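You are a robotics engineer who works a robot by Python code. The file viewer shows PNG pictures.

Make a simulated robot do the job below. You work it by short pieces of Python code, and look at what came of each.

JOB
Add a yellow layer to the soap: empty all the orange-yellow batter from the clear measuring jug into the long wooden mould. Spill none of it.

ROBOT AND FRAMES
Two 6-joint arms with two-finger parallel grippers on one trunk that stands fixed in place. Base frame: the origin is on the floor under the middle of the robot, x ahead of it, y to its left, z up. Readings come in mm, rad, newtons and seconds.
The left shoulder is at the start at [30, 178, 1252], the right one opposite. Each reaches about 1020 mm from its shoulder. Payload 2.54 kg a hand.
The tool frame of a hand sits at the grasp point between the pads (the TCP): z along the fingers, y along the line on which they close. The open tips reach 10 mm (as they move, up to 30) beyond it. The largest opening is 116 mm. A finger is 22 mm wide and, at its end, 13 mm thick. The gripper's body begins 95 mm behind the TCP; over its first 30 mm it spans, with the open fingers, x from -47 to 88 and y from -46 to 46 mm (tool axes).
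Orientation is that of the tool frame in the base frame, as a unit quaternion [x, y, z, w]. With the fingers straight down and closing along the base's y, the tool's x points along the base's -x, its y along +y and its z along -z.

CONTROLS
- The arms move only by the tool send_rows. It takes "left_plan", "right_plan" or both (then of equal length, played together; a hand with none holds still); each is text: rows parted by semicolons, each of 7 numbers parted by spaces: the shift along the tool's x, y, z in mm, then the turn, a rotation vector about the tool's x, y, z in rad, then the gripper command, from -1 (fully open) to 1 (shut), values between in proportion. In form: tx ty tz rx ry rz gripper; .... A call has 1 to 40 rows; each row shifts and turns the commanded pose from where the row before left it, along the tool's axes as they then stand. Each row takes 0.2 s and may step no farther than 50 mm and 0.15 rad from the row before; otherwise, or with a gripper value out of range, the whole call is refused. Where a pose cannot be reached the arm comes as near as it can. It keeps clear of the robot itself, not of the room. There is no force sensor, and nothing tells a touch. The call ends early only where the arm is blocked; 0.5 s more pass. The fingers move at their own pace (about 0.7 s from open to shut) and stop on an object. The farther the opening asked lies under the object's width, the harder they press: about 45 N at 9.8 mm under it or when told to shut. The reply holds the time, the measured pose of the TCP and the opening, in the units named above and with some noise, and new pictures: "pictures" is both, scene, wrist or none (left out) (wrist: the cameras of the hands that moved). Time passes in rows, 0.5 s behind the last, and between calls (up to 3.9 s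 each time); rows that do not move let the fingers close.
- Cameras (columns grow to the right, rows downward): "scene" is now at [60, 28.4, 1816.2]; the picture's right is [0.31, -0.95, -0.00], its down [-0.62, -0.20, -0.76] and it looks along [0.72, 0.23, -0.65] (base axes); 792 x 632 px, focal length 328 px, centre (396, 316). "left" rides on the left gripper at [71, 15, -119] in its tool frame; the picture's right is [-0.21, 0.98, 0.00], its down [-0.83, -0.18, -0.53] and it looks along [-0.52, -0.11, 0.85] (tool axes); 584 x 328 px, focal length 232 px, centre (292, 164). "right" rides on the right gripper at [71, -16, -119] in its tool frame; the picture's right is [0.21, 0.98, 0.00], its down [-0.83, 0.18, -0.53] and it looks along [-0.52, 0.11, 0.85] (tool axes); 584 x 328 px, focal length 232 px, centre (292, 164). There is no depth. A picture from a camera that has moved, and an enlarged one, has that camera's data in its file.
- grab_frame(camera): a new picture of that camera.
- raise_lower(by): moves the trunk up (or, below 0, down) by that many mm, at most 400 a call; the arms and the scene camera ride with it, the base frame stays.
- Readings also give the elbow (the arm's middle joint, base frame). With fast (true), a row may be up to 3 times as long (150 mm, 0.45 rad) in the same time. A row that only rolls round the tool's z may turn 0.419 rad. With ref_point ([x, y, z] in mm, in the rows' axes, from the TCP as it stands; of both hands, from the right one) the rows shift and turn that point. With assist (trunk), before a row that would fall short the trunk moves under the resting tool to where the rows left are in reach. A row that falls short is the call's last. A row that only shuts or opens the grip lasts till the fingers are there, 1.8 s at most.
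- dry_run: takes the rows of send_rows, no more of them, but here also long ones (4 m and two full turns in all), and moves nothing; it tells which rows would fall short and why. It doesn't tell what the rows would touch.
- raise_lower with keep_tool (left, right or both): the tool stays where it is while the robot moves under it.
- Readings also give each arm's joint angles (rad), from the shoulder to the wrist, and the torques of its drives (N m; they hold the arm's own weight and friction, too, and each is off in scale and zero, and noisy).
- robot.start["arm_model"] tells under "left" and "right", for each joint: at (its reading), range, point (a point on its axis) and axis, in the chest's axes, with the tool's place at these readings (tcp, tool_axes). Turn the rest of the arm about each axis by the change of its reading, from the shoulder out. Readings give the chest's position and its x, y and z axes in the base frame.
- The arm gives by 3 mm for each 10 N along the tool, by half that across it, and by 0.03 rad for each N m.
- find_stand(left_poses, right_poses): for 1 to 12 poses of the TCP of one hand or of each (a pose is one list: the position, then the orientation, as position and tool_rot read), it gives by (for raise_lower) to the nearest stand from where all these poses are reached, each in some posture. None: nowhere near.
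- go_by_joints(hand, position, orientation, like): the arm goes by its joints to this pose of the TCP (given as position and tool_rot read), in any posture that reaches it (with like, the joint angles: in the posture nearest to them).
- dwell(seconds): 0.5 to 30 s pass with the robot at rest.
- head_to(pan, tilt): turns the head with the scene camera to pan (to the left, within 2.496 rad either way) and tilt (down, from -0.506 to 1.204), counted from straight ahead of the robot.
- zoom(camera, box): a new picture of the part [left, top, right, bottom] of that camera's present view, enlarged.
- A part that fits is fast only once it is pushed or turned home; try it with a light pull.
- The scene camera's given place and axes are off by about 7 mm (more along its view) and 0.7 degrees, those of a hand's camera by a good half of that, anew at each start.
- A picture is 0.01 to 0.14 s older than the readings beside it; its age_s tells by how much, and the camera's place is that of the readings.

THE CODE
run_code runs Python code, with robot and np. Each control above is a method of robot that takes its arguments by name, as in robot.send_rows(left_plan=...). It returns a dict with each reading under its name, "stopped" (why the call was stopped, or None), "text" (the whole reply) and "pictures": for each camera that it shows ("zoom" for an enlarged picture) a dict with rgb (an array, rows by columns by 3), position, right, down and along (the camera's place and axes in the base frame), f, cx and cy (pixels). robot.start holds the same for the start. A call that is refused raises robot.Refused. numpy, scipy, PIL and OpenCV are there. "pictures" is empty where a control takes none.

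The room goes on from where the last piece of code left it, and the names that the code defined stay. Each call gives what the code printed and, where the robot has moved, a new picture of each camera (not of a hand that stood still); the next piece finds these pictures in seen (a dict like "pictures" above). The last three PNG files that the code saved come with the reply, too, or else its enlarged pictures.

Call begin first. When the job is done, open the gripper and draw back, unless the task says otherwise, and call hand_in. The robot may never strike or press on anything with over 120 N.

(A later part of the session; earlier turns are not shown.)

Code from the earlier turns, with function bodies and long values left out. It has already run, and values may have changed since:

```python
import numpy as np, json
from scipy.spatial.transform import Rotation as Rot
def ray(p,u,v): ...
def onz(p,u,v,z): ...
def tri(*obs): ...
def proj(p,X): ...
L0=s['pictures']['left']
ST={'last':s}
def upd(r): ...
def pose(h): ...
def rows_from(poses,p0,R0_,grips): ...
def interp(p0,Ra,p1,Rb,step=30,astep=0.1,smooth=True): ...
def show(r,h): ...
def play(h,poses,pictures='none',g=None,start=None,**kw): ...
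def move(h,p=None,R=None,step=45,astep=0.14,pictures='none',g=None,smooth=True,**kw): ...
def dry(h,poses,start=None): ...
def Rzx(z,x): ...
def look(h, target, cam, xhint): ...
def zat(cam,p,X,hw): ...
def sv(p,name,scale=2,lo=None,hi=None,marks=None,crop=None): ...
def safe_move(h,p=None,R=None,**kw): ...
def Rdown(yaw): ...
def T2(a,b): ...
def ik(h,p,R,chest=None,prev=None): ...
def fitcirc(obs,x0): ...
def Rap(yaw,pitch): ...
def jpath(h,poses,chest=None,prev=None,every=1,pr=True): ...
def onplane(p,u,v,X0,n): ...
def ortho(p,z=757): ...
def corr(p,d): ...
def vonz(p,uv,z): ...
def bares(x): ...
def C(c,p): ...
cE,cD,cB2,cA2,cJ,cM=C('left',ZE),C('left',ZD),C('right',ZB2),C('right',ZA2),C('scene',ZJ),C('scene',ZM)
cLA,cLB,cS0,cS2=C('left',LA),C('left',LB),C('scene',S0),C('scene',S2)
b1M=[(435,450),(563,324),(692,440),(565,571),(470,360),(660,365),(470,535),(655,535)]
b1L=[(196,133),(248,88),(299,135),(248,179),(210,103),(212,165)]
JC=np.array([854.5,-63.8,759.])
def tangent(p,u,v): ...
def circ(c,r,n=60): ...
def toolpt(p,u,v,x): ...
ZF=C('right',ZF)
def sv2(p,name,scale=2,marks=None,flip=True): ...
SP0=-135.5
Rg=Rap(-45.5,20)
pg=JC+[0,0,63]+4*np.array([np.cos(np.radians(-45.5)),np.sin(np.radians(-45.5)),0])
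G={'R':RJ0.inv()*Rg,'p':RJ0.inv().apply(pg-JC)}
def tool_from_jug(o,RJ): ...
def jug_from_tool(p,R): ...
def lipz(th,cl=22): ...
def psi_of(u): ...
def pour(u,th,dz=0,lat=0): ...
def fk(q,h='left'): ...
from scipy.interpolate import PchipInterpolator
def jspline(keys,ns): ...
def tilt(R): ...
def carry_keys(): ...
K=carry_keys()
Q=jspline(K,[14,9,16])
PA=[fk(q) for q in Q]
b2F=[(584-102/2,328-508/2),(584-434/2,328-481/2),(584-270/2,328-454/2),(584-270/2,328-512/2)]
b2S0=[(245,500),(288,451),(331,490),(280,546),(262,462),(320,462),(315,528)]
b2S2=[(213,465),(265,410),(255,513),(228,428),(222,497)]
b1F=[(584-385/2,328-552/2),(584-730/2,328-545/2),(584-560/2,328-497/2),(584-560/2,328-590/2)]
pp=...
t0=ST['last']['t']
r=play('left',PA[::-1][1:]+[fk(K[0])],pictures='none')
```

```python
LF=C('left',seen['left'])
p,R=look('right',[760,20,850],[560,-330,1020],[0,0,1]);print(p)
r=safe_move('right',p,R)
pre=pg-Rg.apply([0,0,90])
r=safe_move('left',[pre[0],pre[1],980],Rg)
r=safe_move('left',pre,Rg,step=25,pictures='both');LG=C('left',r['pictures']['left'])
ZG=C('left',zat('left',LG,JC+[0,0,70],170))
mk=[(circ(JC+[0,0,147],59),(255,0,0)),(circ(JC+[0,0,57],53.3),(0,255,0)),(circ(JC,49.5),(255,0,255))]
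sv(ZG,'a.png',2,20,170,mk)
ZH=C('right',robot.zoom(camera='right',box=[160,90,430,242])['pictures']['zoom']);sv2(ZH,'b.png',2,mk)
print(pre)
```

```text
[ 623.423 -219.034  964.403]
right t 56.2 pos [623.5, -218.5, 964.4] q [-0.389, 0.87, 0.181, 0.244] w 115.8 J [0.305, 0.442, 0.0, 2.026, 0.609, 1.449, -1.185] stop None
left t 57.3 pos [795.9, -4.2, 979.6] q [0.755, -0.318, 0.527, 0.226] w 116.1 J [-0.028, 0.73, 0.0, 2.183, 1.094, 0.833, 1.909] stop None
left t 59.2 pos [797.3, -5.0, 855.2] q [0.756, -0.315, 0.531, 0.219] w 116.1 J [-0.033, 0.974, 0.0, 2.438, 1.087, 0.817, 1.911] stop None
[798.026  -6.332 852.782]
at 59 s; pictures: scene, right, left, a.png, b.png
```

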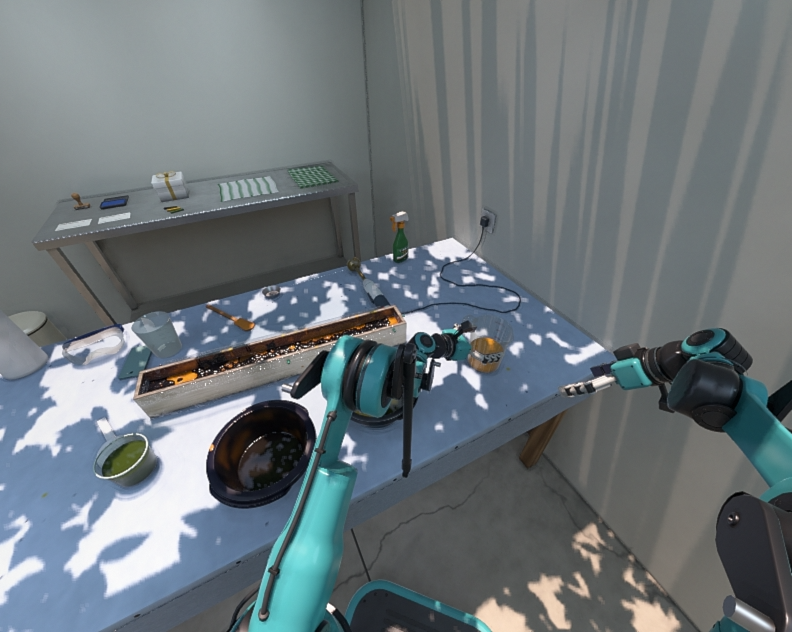

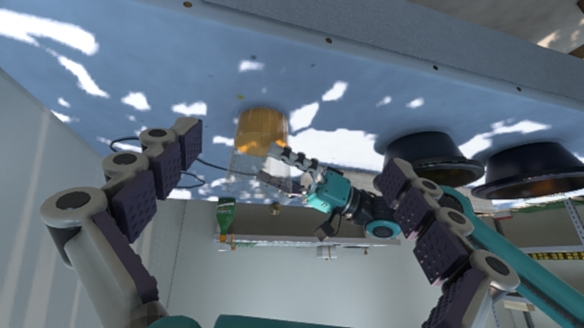

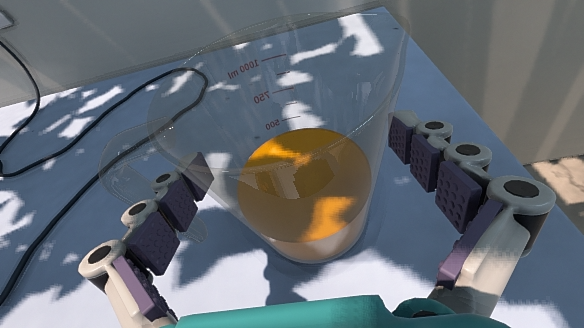

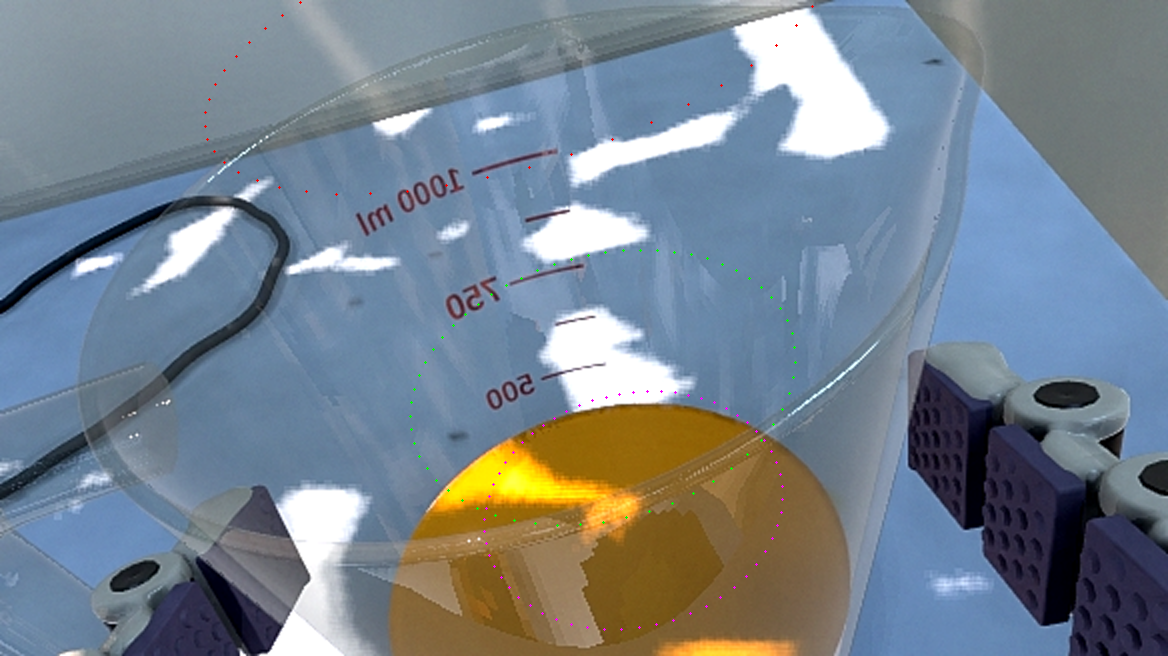

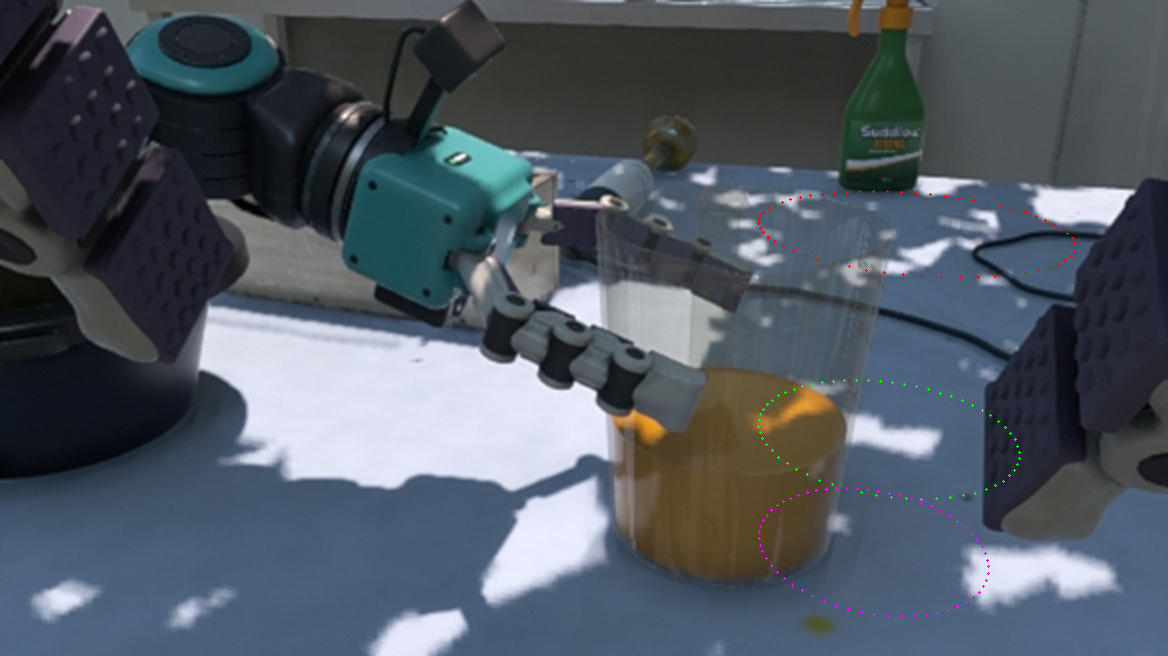

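```python
sv(LF,'c.png',2,20,200,mk)
r=upd(robot.dwell(seconds=1.0));show(r,'left');print(r['left_joint torques'])
LH=C('left',robot.grab_frame(camera='left')['pictures']['left'])
sv(LH,'a.png',2,20,200)
ZS=C('scene',robot.zoom(camera='scene',box=[435,300,545,388])['pictures']['zoom'])
sv(ZS,'b.png',1,20,200,mk)
```

```text
left t 60.2 pos [796.6, -7.2, 854.8] q [0.756, -0.317, 0.529, 0.219] w 116.1 J [-0.035, 0.974, 0.0, 2.435, 1.082, 0.817, 1.913] stop None
[-0.95, -25.04, -0.89, -10.44, 0.7, -0.55, 0.03]
at 60 s; pictures: scene, c.png, a.png, b.png
```

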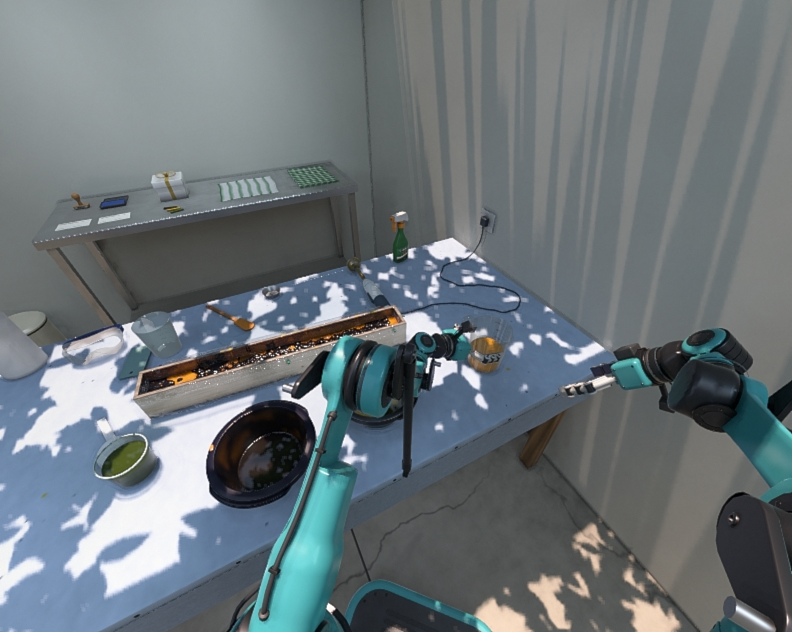

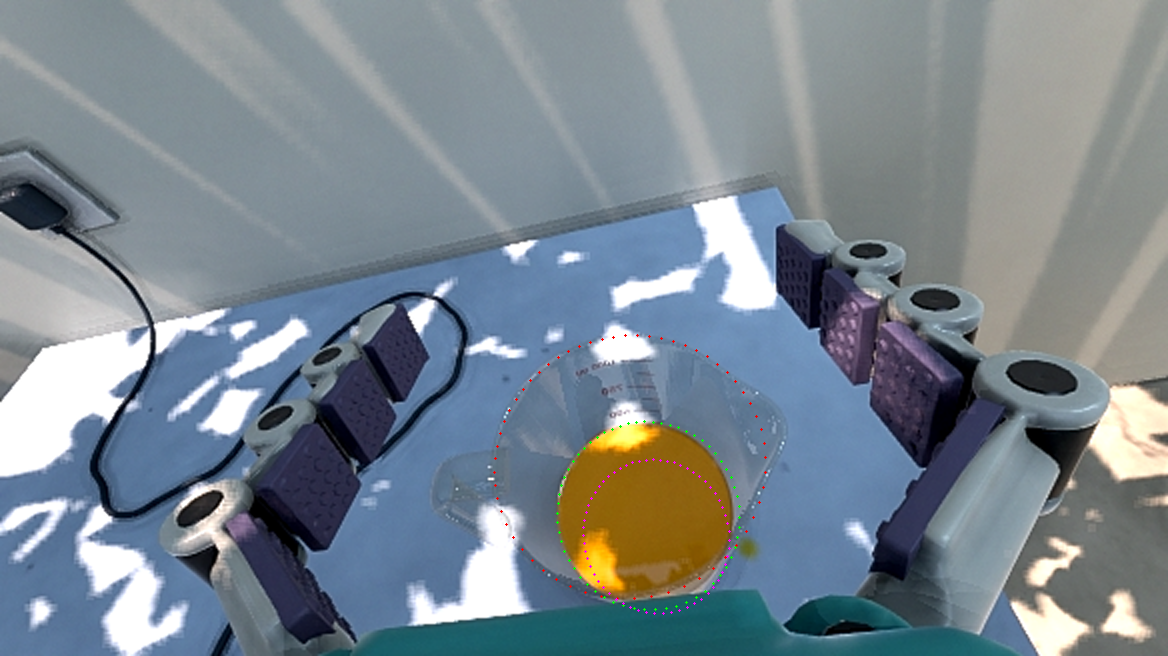

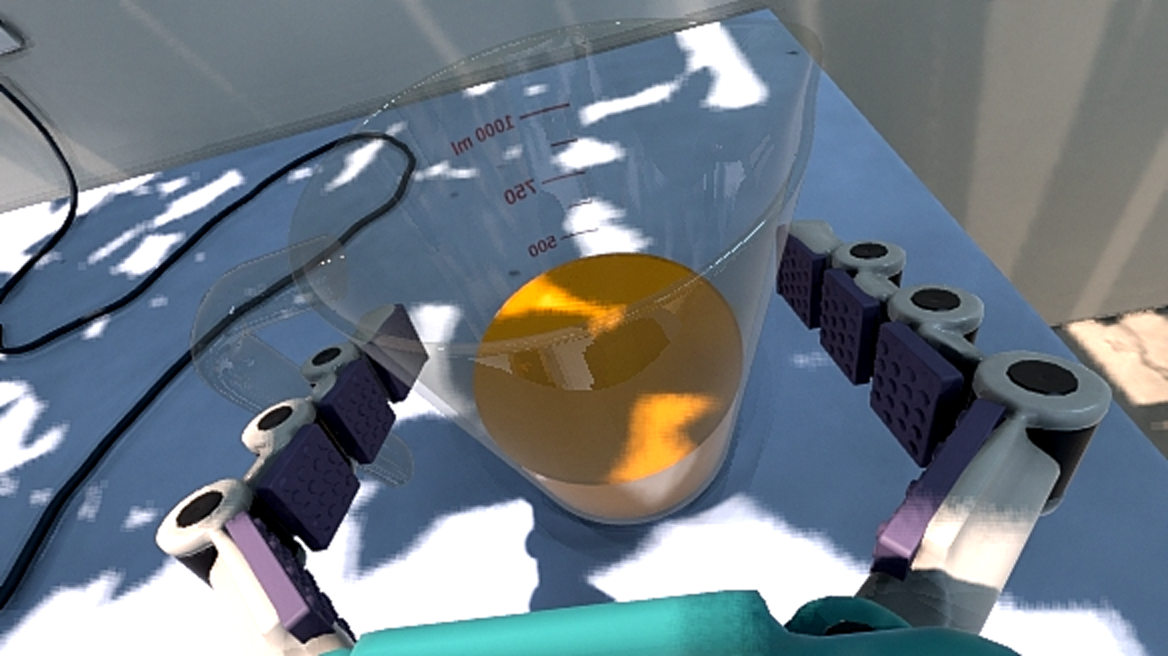

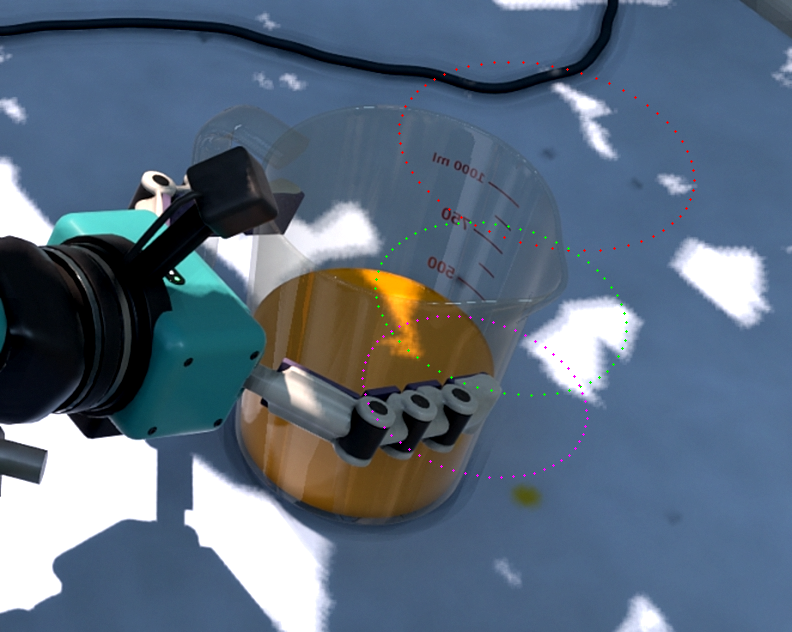

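```python
liqH=[(475,375),(742,365),(620,253),(540,273),(610,484),(520,455),(700,452),(700,280)]
liqS=[(370,268),(300,277),(440,290),(492,375),(258,310)]
liqR=[(584-x/2,328-y/2) for x,y in[(846,425),(730,369),(800,385),(760,477),(820,462)]]
print('liq',fitcirc([(LH,liqH,2),(ZS,liqS,1),(ZH,liqR,1)],[810,-20,816,51]))
rimH=[(290,235),(310,175),(365,120),(450,64),(530,34),(620,20),(320,310),(400,347),(500,345),(600,320),(700,272)]
rimS=[(370,106),(310,118),(450,115),(520,160),(555,205),(430,302),(330,278),(280,240)]
print('rim',fitcirc([(LH,rimH,2),(ZS,rimS,1)],[810,-20,906,59]))
print('spout',tri((LH,822/2,45/2),(ZS,553,300),(ZH,584-720/2,328-262/2)),onz(LH,822/2,45/2,904),onz(ZS,553,300,904))
print('hb',onz(LH,200,240,790),'elbow',onz(LH,96,172,882),onz(ZS,215,118,895))
```

```text
liq (array([810.939, -15.029, 813.373,  51.735]), np.float64(3.2011602579923775))
rim (array([807.271, -13.089, 906.723,  58.1  ]), np.float64(3.1489643682653607))
spout (array([763.689, -67.808, 907.511]), [3.3, 3.7, 3.5]) [768.283 -71.445 904.   ] [768.121 -72.148 904.   ]
hb [856.116  70.418 790.   ] elbow [869.946  72.129 882.   ] [848.066  70.274 895.   ]
at 60 s; pictures: none, as the robot has not moved
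```

```python
p0,Ra=pose('left');d=Ra.apply([0,0,1]);d[2]=0;d/=np.linalg.norm(d)
r=safe_move('left',p0-d*55+[0,0,3],Ra,step=12,pictures='both')
LI=C('left',r['pictures']['left']);JC2=np.array([809,-14,759.])
def jm(c): return [(circ(c+[0,0,147],59),(255,0,0)),(circ(c+[0,0,56],51.3),(0,255,0)),(circ(c,49.5),(255,0,255))]
sv(LI,'a.png',2,20,200,jm(JC2))
ZS2=C('scene',robot.zoom(camera='scene',box=[435,300,545,388])['pictures']['zoom'])
sv(ZS2,'b.png',1,20,200,jm(JC2))
ZH2=C('right',robot.zoom(camera='right',box=[170,90,350,191])['pictures']['zoom']);sv(ZH2,'c.png',2,20,200,jm(JC2))
```

```text
left t 62.7 pos [760.5, 33.0, 856.4] q [0.757, -0.317, 0.528, 0.218] w 116.1 J [0.031, 0.899, 0.0, 2.525, 1.107, 0.874, 1.874] stop None
at 63 s; pictures: scene, left, a.png, b.png, c.png
```

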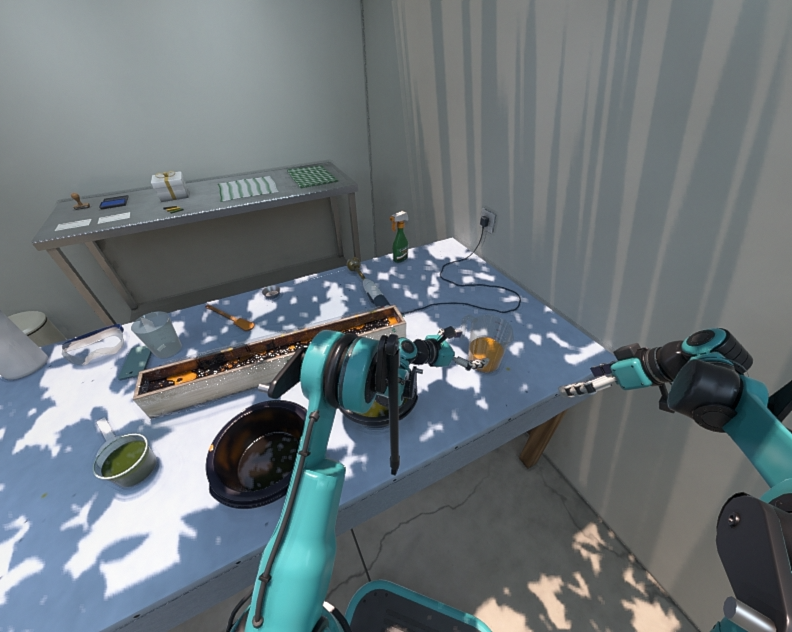

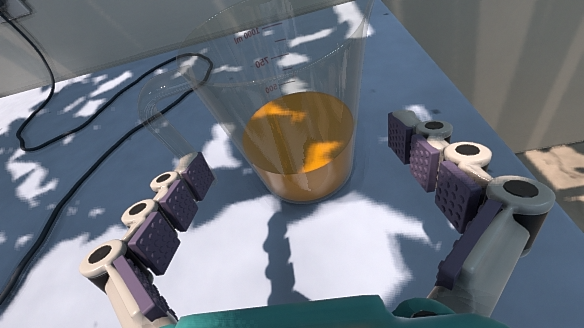

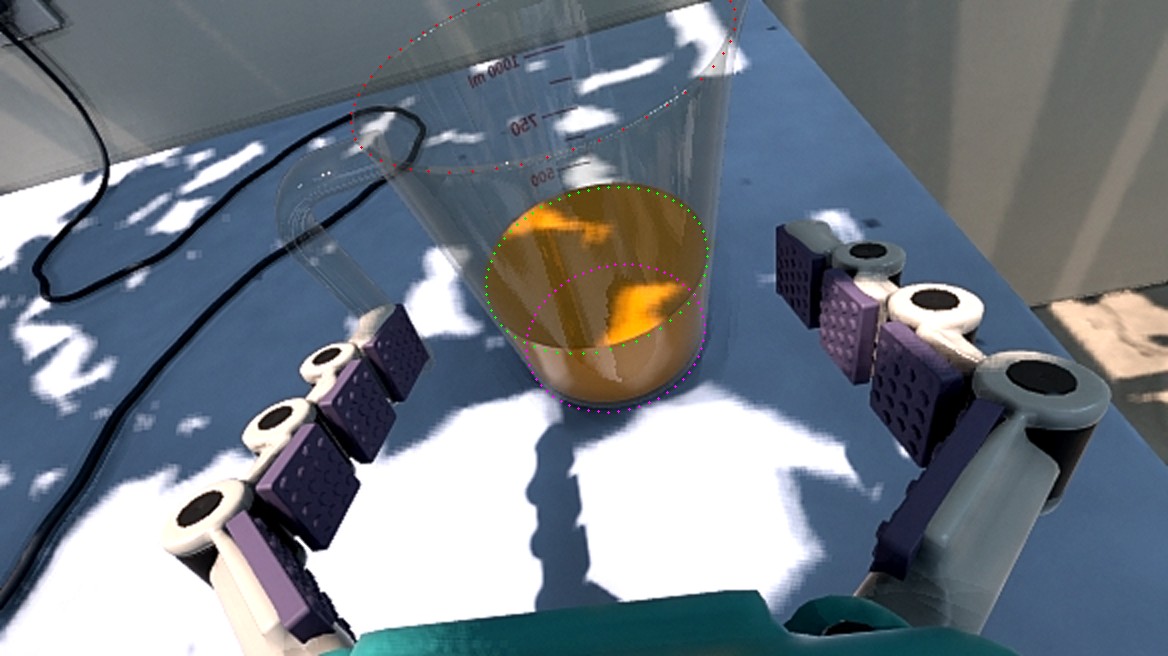

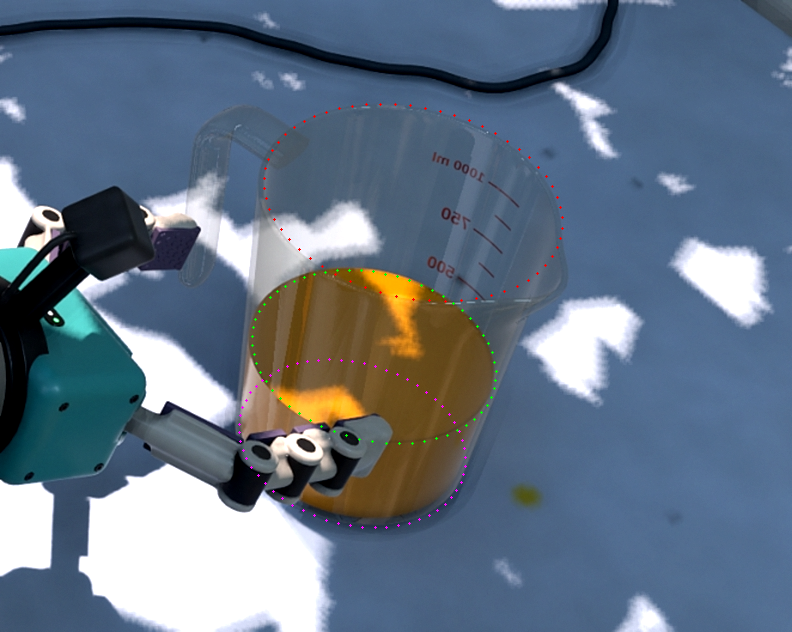

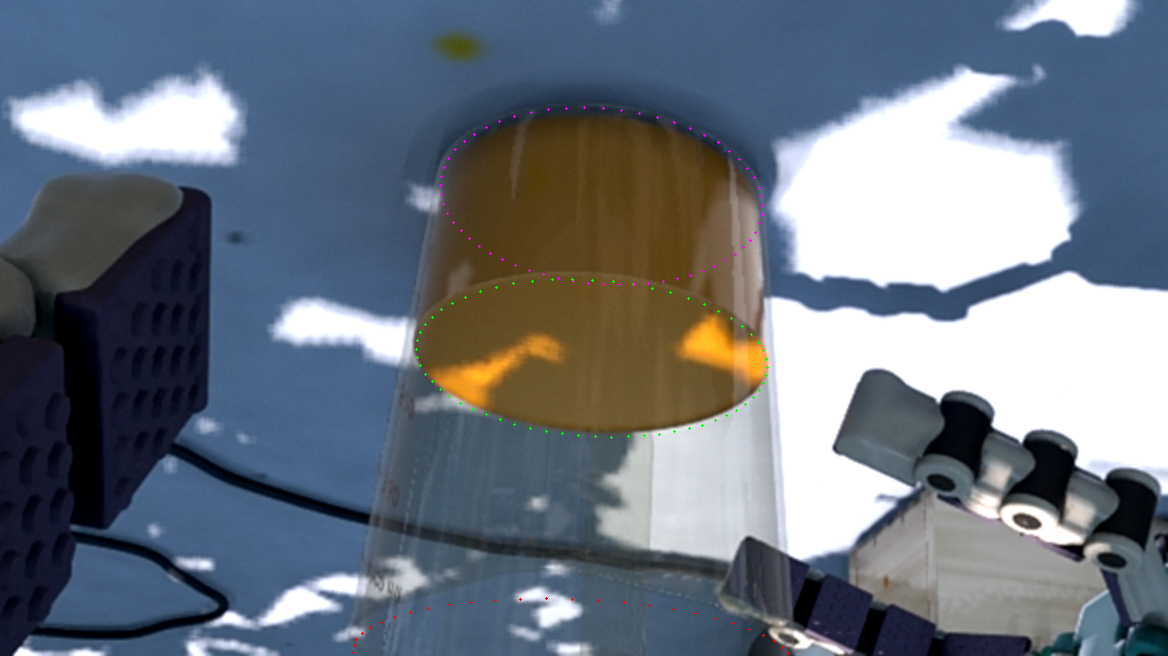

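```python
def ang(X,c): d=X-c;return round(np.degrees(np.arctan2(d[1],d[0])),1),round(np.hypot(d[0],d[1]),1),round(d[2],1)
print('old hb',ang(onz(cJ,278,264,795),JC),'new',ang(onz(ZS2,197,275,795),JC2))
print('old sp',ang(onz(cJ,513,367,904),JC),'new',ang(onz(ZS2,553,300,904),JC2))
print('elbow',tri((ZS2,212,135),(LI,290/2,205/2)),ang(tri((ZS2,212,135),(LI,290/2,205/2))[0],JC2))
JC0=JC.copy();SPorig=SP0
JC=JC2.copy();SP0=-124.0;yaw=-36.0
Rg=Rap(yaw,23);dirh=np.array([np.cos(np.radians(yaw)),np.sin(np.radians(yaw)),0]);lat=np.array([-dirh[1],dirh[0],0])
pg=JC+[0,0,66]+3*dirh
pre=pg-Rg.apply([0,0,75]);print(pg,pre,'wrist',pg-Rg.apply([0,0,245.5]),ik('left',pg,Rg)[0])
r=safe_move('left',pre,Rg,step=15,astep=0.05,pictures='both')
LJ=C('left',r['pictures']['left']);sv(LJ,'a.png',2,20,200,jm(JC))
p0,Ra=pose('left');print('lat err',(p0-pre)@lat,'rot err',(Rg.inv()*Ra).as_rotvec())
```

```text
old hb (np.float64(43.9), np.float64(97.4), np.float64(36.0)) new (np.float64(60.2), np.float64(93.0), np.float64(36.0))
old sp (np.float64(-138.7), np.float64(68.2), np.float64(145.0)) new (np.float64(-125.2), np.float64(71.1), np.float64(145.0))
elbow (array([827.302,  68.356, 902.147]), [0.9, 0.9]) (np.float64(77.5), np.float64(84.4), np.float64(143.1))
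[811.427 -15.763 825.   ] [755.574  24.816 854.305] wrist [628.602 117.067 920.924] [-0.101  1.013  0.     2.479  0.87   0.651  2.162]
left t 64.3 pos [756.0, 23.3, 854.5] q [0.792, -0.259, 0.525, 0.172] w 116.1 J [-0.04, 0.84, 0.0, 2.566, 0.927, 0.696, 2.093] stop None
lat err -0.9762844813155257 rot err [-0.004  0.002  0.001]
at 64 s; pictures: scene, left, a.png
```

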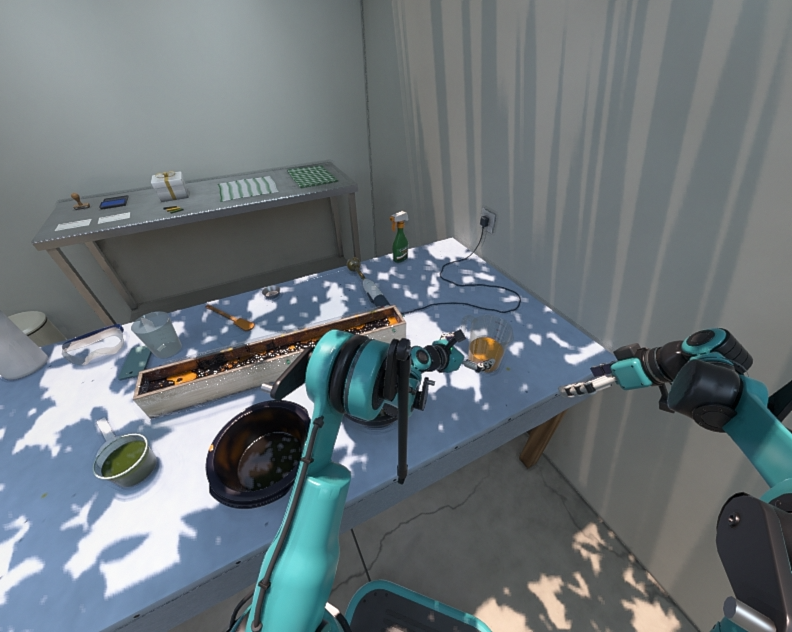

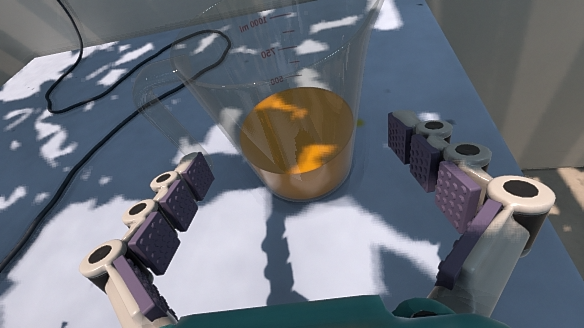

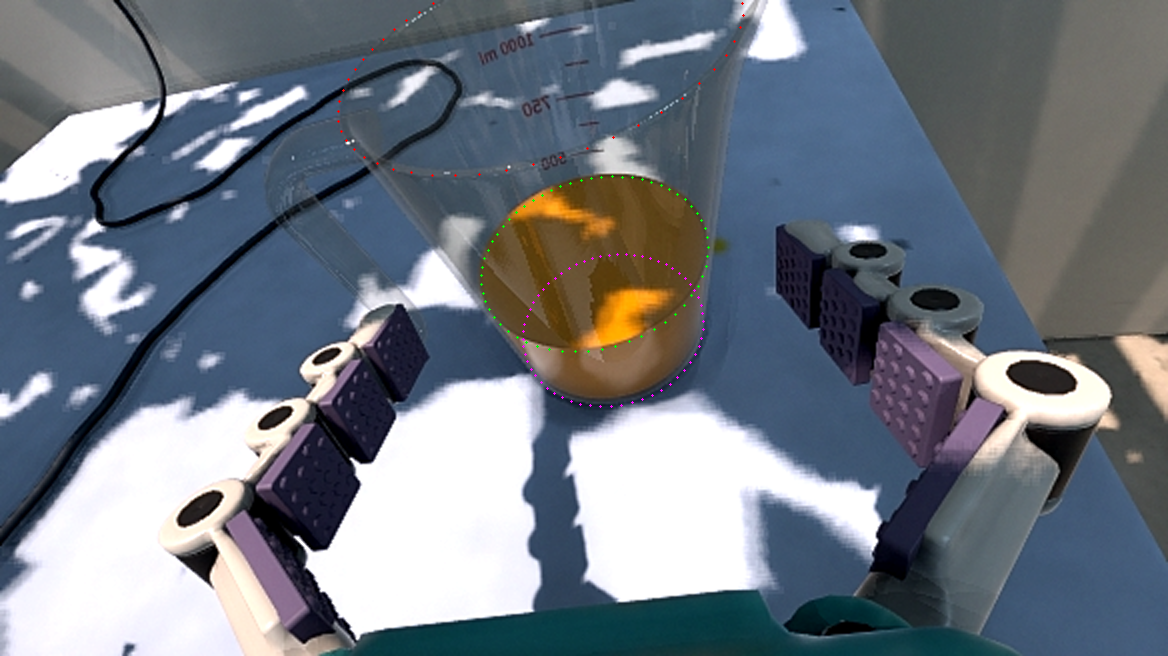

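```python
def avgpose(h,n=4):
    ps=[];qs=[]
    for i in range(n):
        r=upd(robot.dwell(seconds=0.5));ps.append(r[h+'_position']);qs.append(r[h+'_tool_rot'])
    return np.mean(ps,0),Rot.from_quat(qs).mean()
p0,Ra=avgpose('left');print(p0,(p0-pre)@lat)
r=play('left',interp(p0,Ra,pg-Rg.apply([0,0,28]),Rg,10,0.05),pictures='both',start=(p0,Ra))
LK=C('left',r['pictures']['left']);sv(LK,'a.png',2,20,200,jm(JC))
ZH3=C('right',robot.zoom(camera='right',box=[220,90,460,225])['pictures']['zoom']);sv2(ZH3,'b.png',2,jm(JC))
p0,Ra=avgpose('left');print('lat err',(p0-pg)@lat,'rot err',(Rg.inv()*Ra).as_rotvec(),ST['last']['left_joint torques'])
```

```text
[756.125  23.475 854.4  ] -0.7612333507633502
left t 68.3 pos [790.8, -1.9, 836.9] q [0.794, -0.255, 0.525, 0.169] w 116.1 J [-0.082, 0.939, 0.0, 2.515, 0.887, 0.66, 2.143] stop None
lat err -1.0722871080099907 rot err [ 0.006 -0.001 -0.003] [-0.21, -25.87, -0.87, -9.93, 1.0, -0.85, 0.04]
at 70 s; pictures: scene, left, a.png, b.png
```

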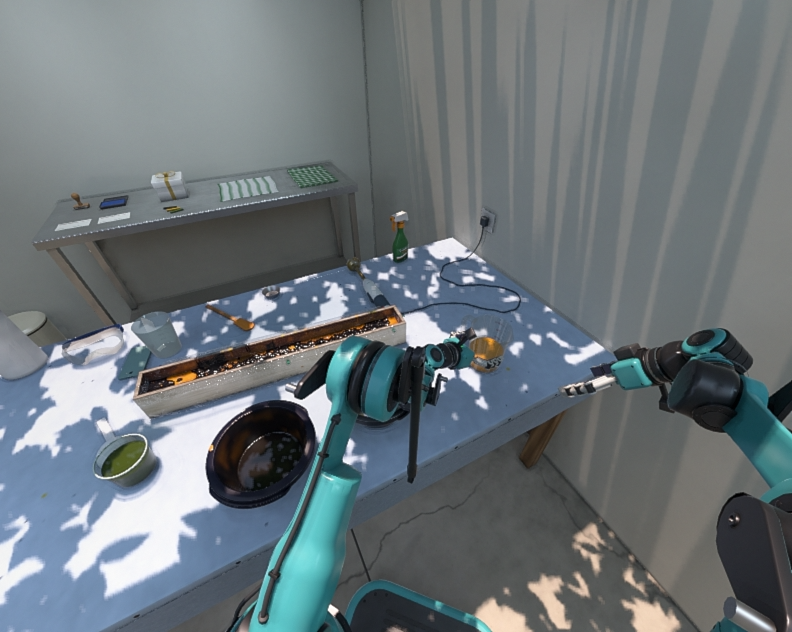

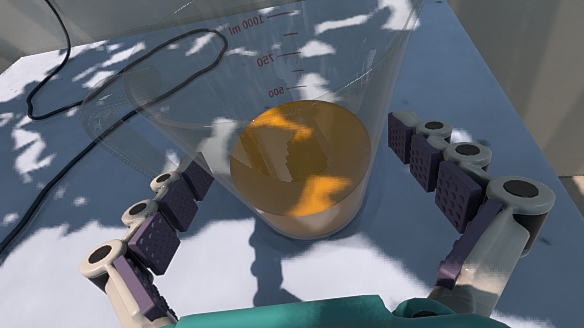

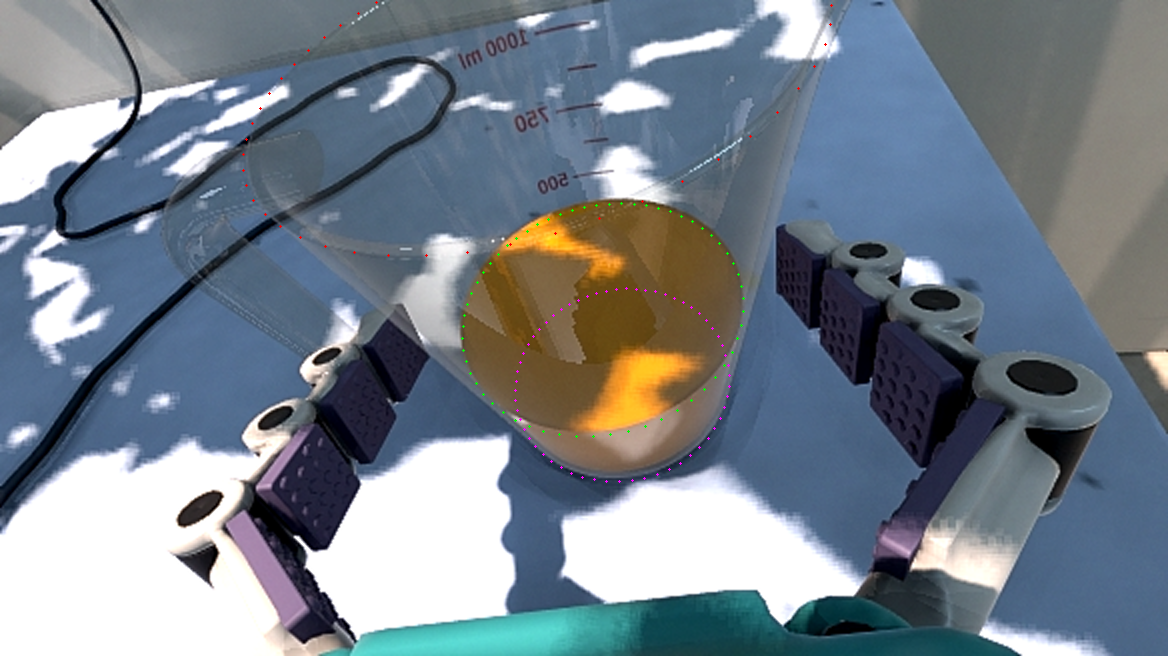

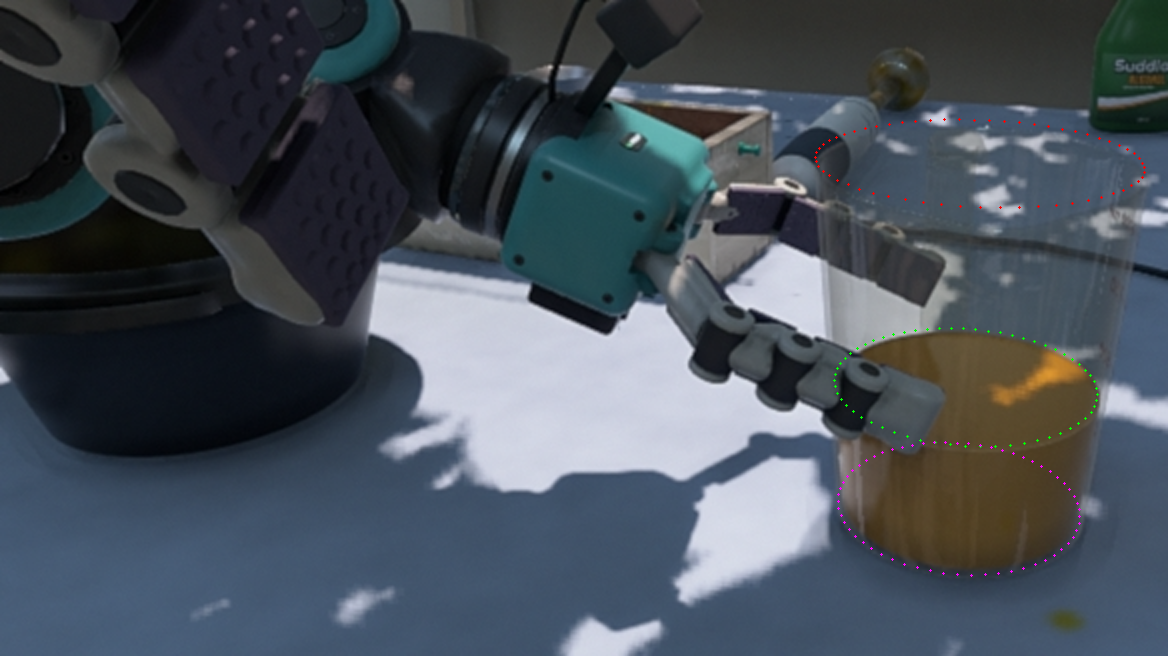

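```python
r=play('left',interp(p0,Ra,pg+lat*0.5,Rg,7,0.05),pictures='both',start=(p0,Ra))
LK=C('left',r['pictures']['left']);sv(LK,'a.png',2,20,200,jm(JC))
ZH3=C('right',robot.zoom(camera='right',box=[190,90,430,225])['pictures']['zoom']);sv2(ZH3,'b.png',2,jm(JC))
p0,Ra=avgpose('left');print(p0-pg,'lat err',(p0-pg)@lat,'rot err',(Rg.inv()*Ra).as_rotvec(),ST['last']['left_joint torques'])
```

```text
left t 72.0 pos [811.6, -14.6, 824.5] q [0.793, -0.257, 0.525, 0.172] w 116.1 J [-0.099, 1.004, 0.0, 2.482, 0.874, 0.649, 2.159] stop None
[ 0.373  1.063 -0.5  ] lat err 1.0794868103564688 rot err [ 0.001  0.001 -0.003] [0.31, -26.93, -0.9, -10.36, 0.97, -0.96, 0.04]
at 74 s; pictures: scene, left, a.png, b.png
```

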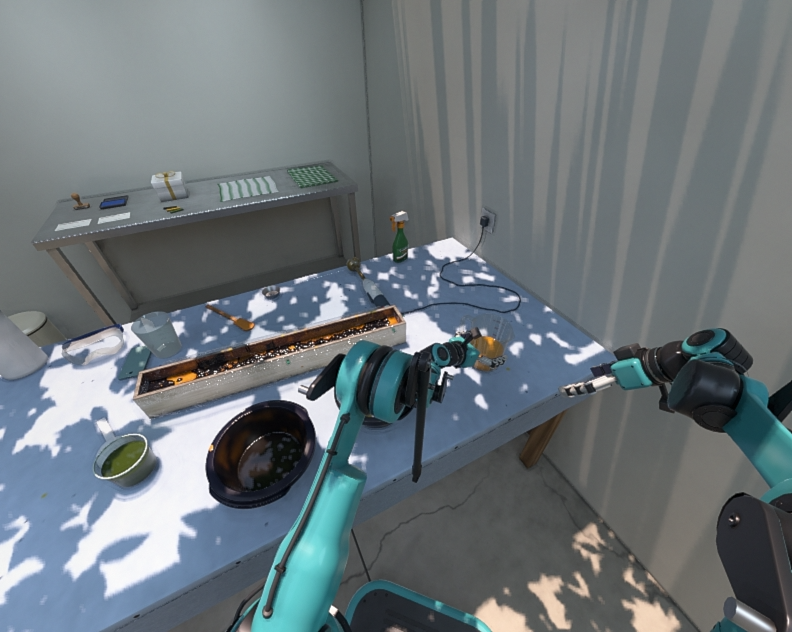

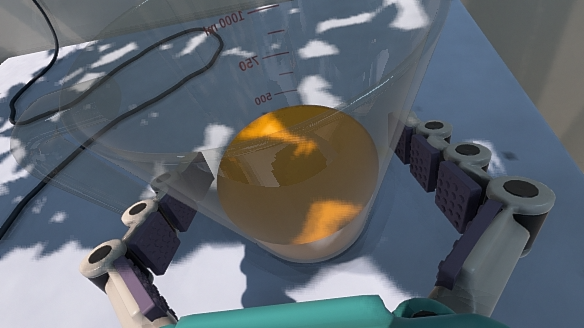

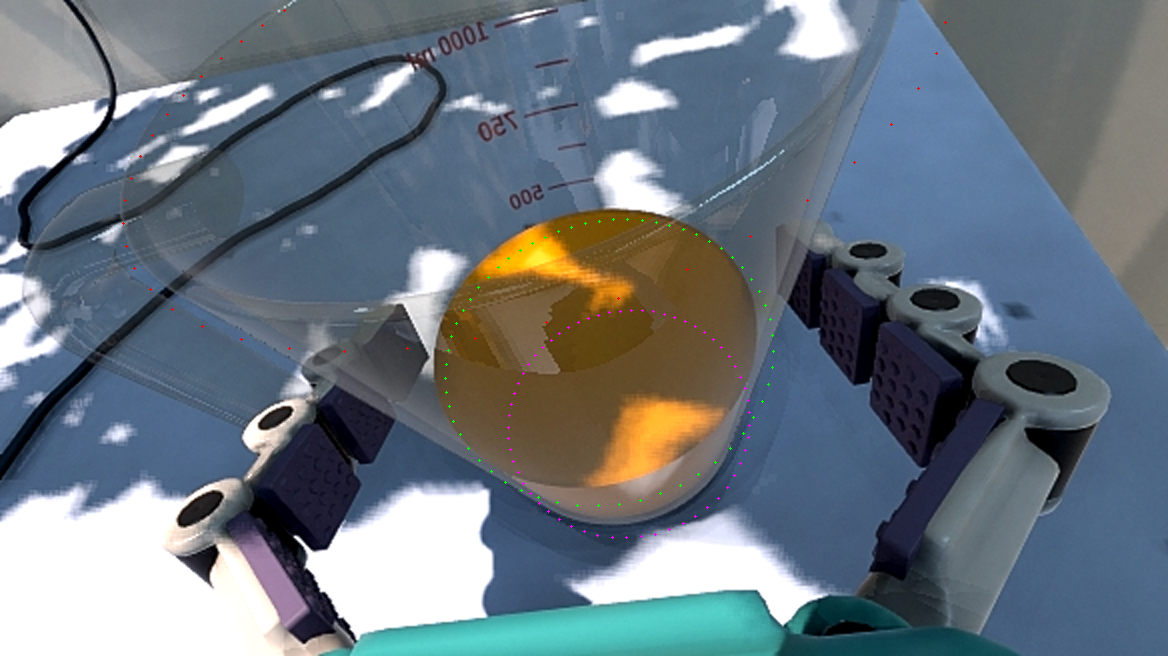

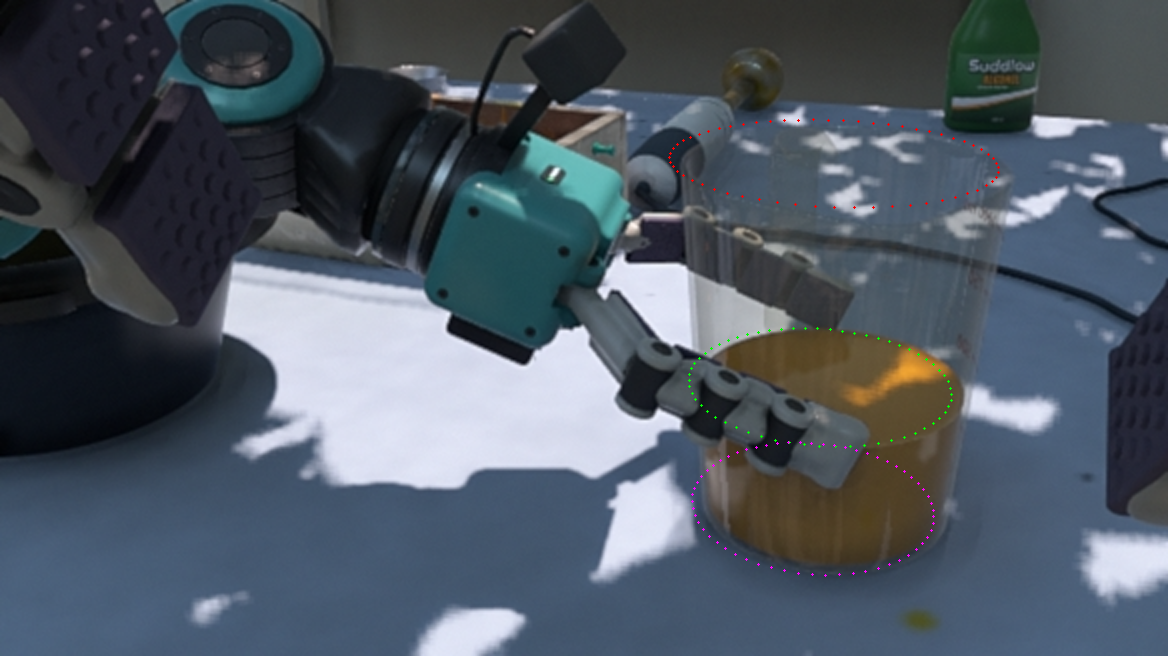

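```python
liqK=[(434,368),(756,330),(610,209),(520,228),(580,487),(480,452),(700,447),(710,238)]
liqR=[(584-x/2,328-y/2) for x,y in[(963,395),(830,329),(910,348),(870,447),(935,428)]]
x,e=fitcirc([(LK,liqK,2),(ZH3,liqR,1)],[812,-14,816,51]);print(x,e,'along',(x[:3]-JC)@dirh,'lat',(x[:3]-JC)@lat)
ZS3=C('scene',robot.zoom(camera='scene',box=[440,300,540,380])['pictures']['zoom'])
JC3=np.array([x[0],x[1],759.])
sv(ZS3,'a.png',1,20,200,jm(JC3))
Z=C('left',robot.zoom(camera='left',box=[0,60,270,260])['pictures']['zoom']);sv(Z,'b.png',2,20,160)
Z=C('left',robot.zoom(camera='left',box=[340,80,500,200])['pictures']['zoom']);sv(Z,'c.png',2,20,160)
```

```text
[815.339 -15.013 814.213  51.779] 4.680712863359524 along 5.723626085505615 lat 2.9059755548116324
at 74 s; pictures: a.png, b.png, c.png
```

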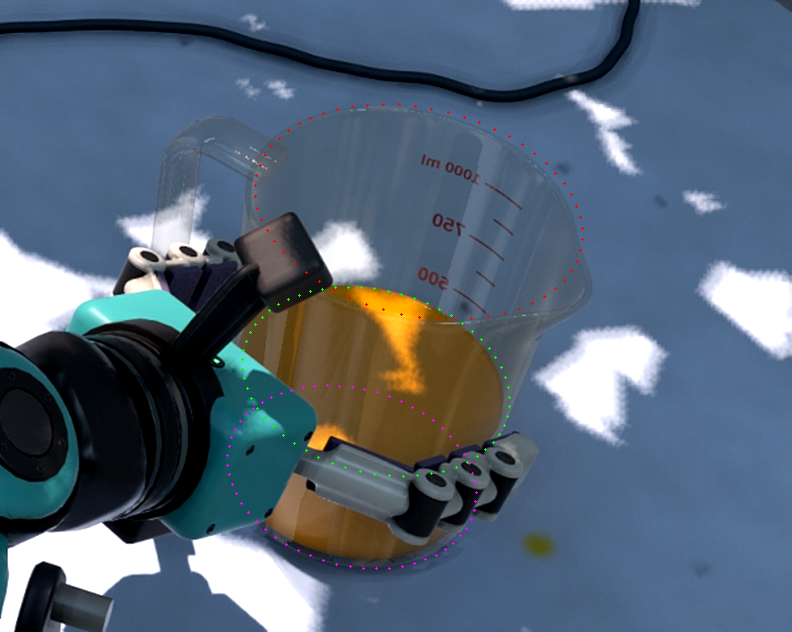

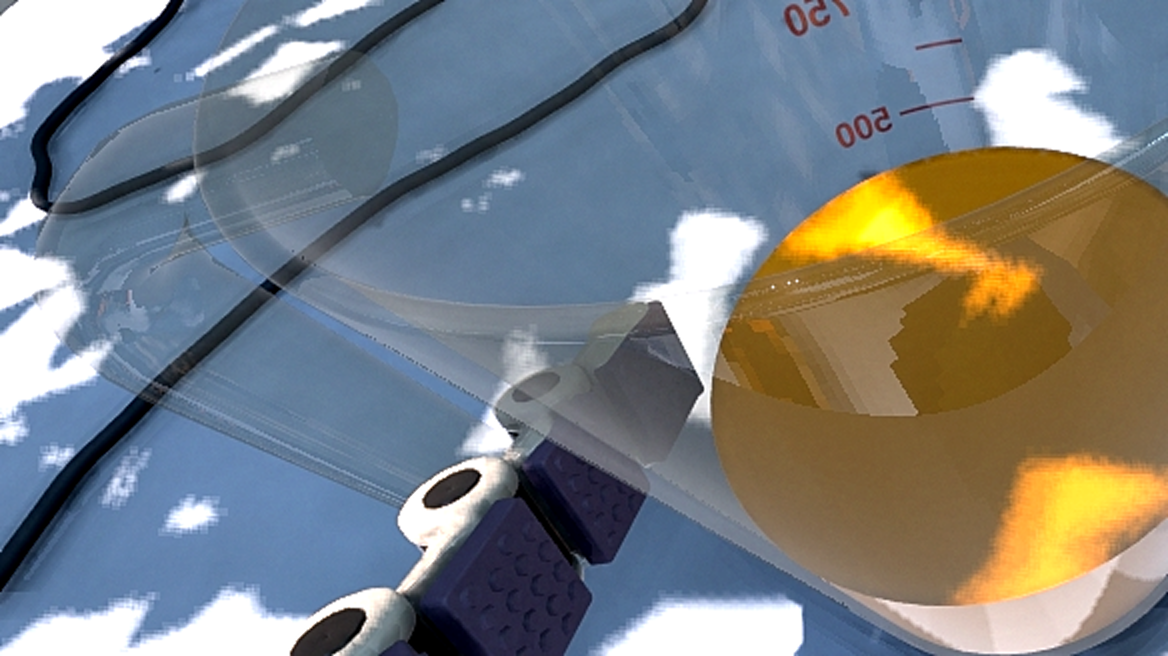

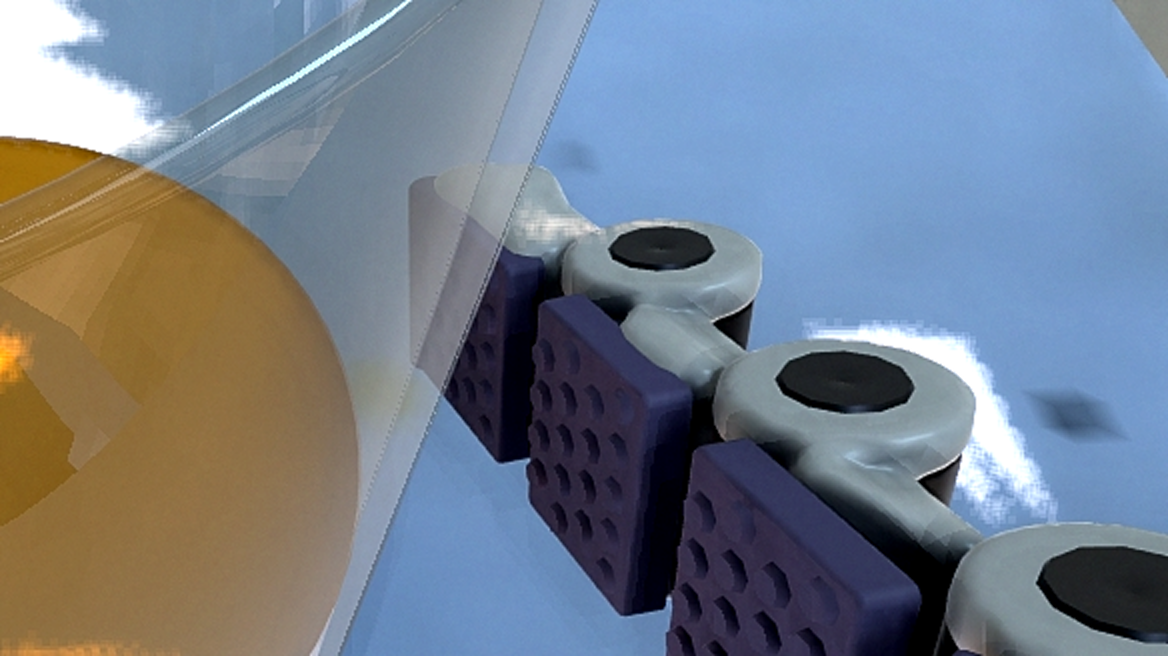

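```python
print('sp',ang(onz(ZS3,583,303,904),JC3),' prev',ang(onz(ZS2,553,300,904),JC2))
print('elbow',ang(onz(ZS3,188,142,893),JC3),' prev',ang(onz(ZS2,214,135,893),JC2))
JC=JC3.copy()
pg=JC+[0,0,65]+3*dirh+lat*0.5
pa=p0+lat*((pg-p0)@lat)
print(pg-p0)
r=play('left',[(pa,Rg),(pa,Rg)]+interp(pa,Rg,pg,Rg,3,0.05),pictures='both',start=(p0,Ra))
LK=C('left',r['pictures']['left']);sv(LK,'a.png',2,20,200,jm(JC))
ZH3=C('right',robot.zoom(camera='right',box=[190,90,430,225])['pictures']['zoom']);sv2(ZH3,'b.png',2,jm(JC))
ZS4=C('scene',robot.zoom(camera='scene',box=[440,300,540,380])['pictures']['zoom']);sv(ZS4,'c.png',1,20,200,jm(JC))
p0,Ra=avgpose('left');print(p0-pg,'lat err',(p0-pg)@lat,'rot err',(Rg.inv()*Ra).as_rotvec(),ST['last']['left_joint torques'])
```

```text
sp (np.float64(-117.4), np.float64(69.2), np.float64(145.0))  prev (np.float64(-125.2), np.float64(71.1), np.float64(145.0))
elbow (np.float64(73.1), np.float64(91.2), np.float64(134.0))  prev (np.float64(70.1), np.float64(88.2), np.float64(134.0))
[ 6.26  -1.672 -0.5  ]
left t 75.5 pos [817.2, -16.1, 824.8] q [0.793, -0.26, 0.524, 0.173] w 116.1 J [-0.098, 1.018, 0.0, 2.461, 0.881, 0.658, 2.15] stop None
[ 0.79  -0.603 -0.2  ] lat err -0.02311637799624336 rot err [-0.007 -0.001  0.001] [-0.07, -27.32, -0.88, -10.4, 1.01, -0.83, 0.05]
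at 78 s; pictures: scene, left, a.png, b.png, c.png
```

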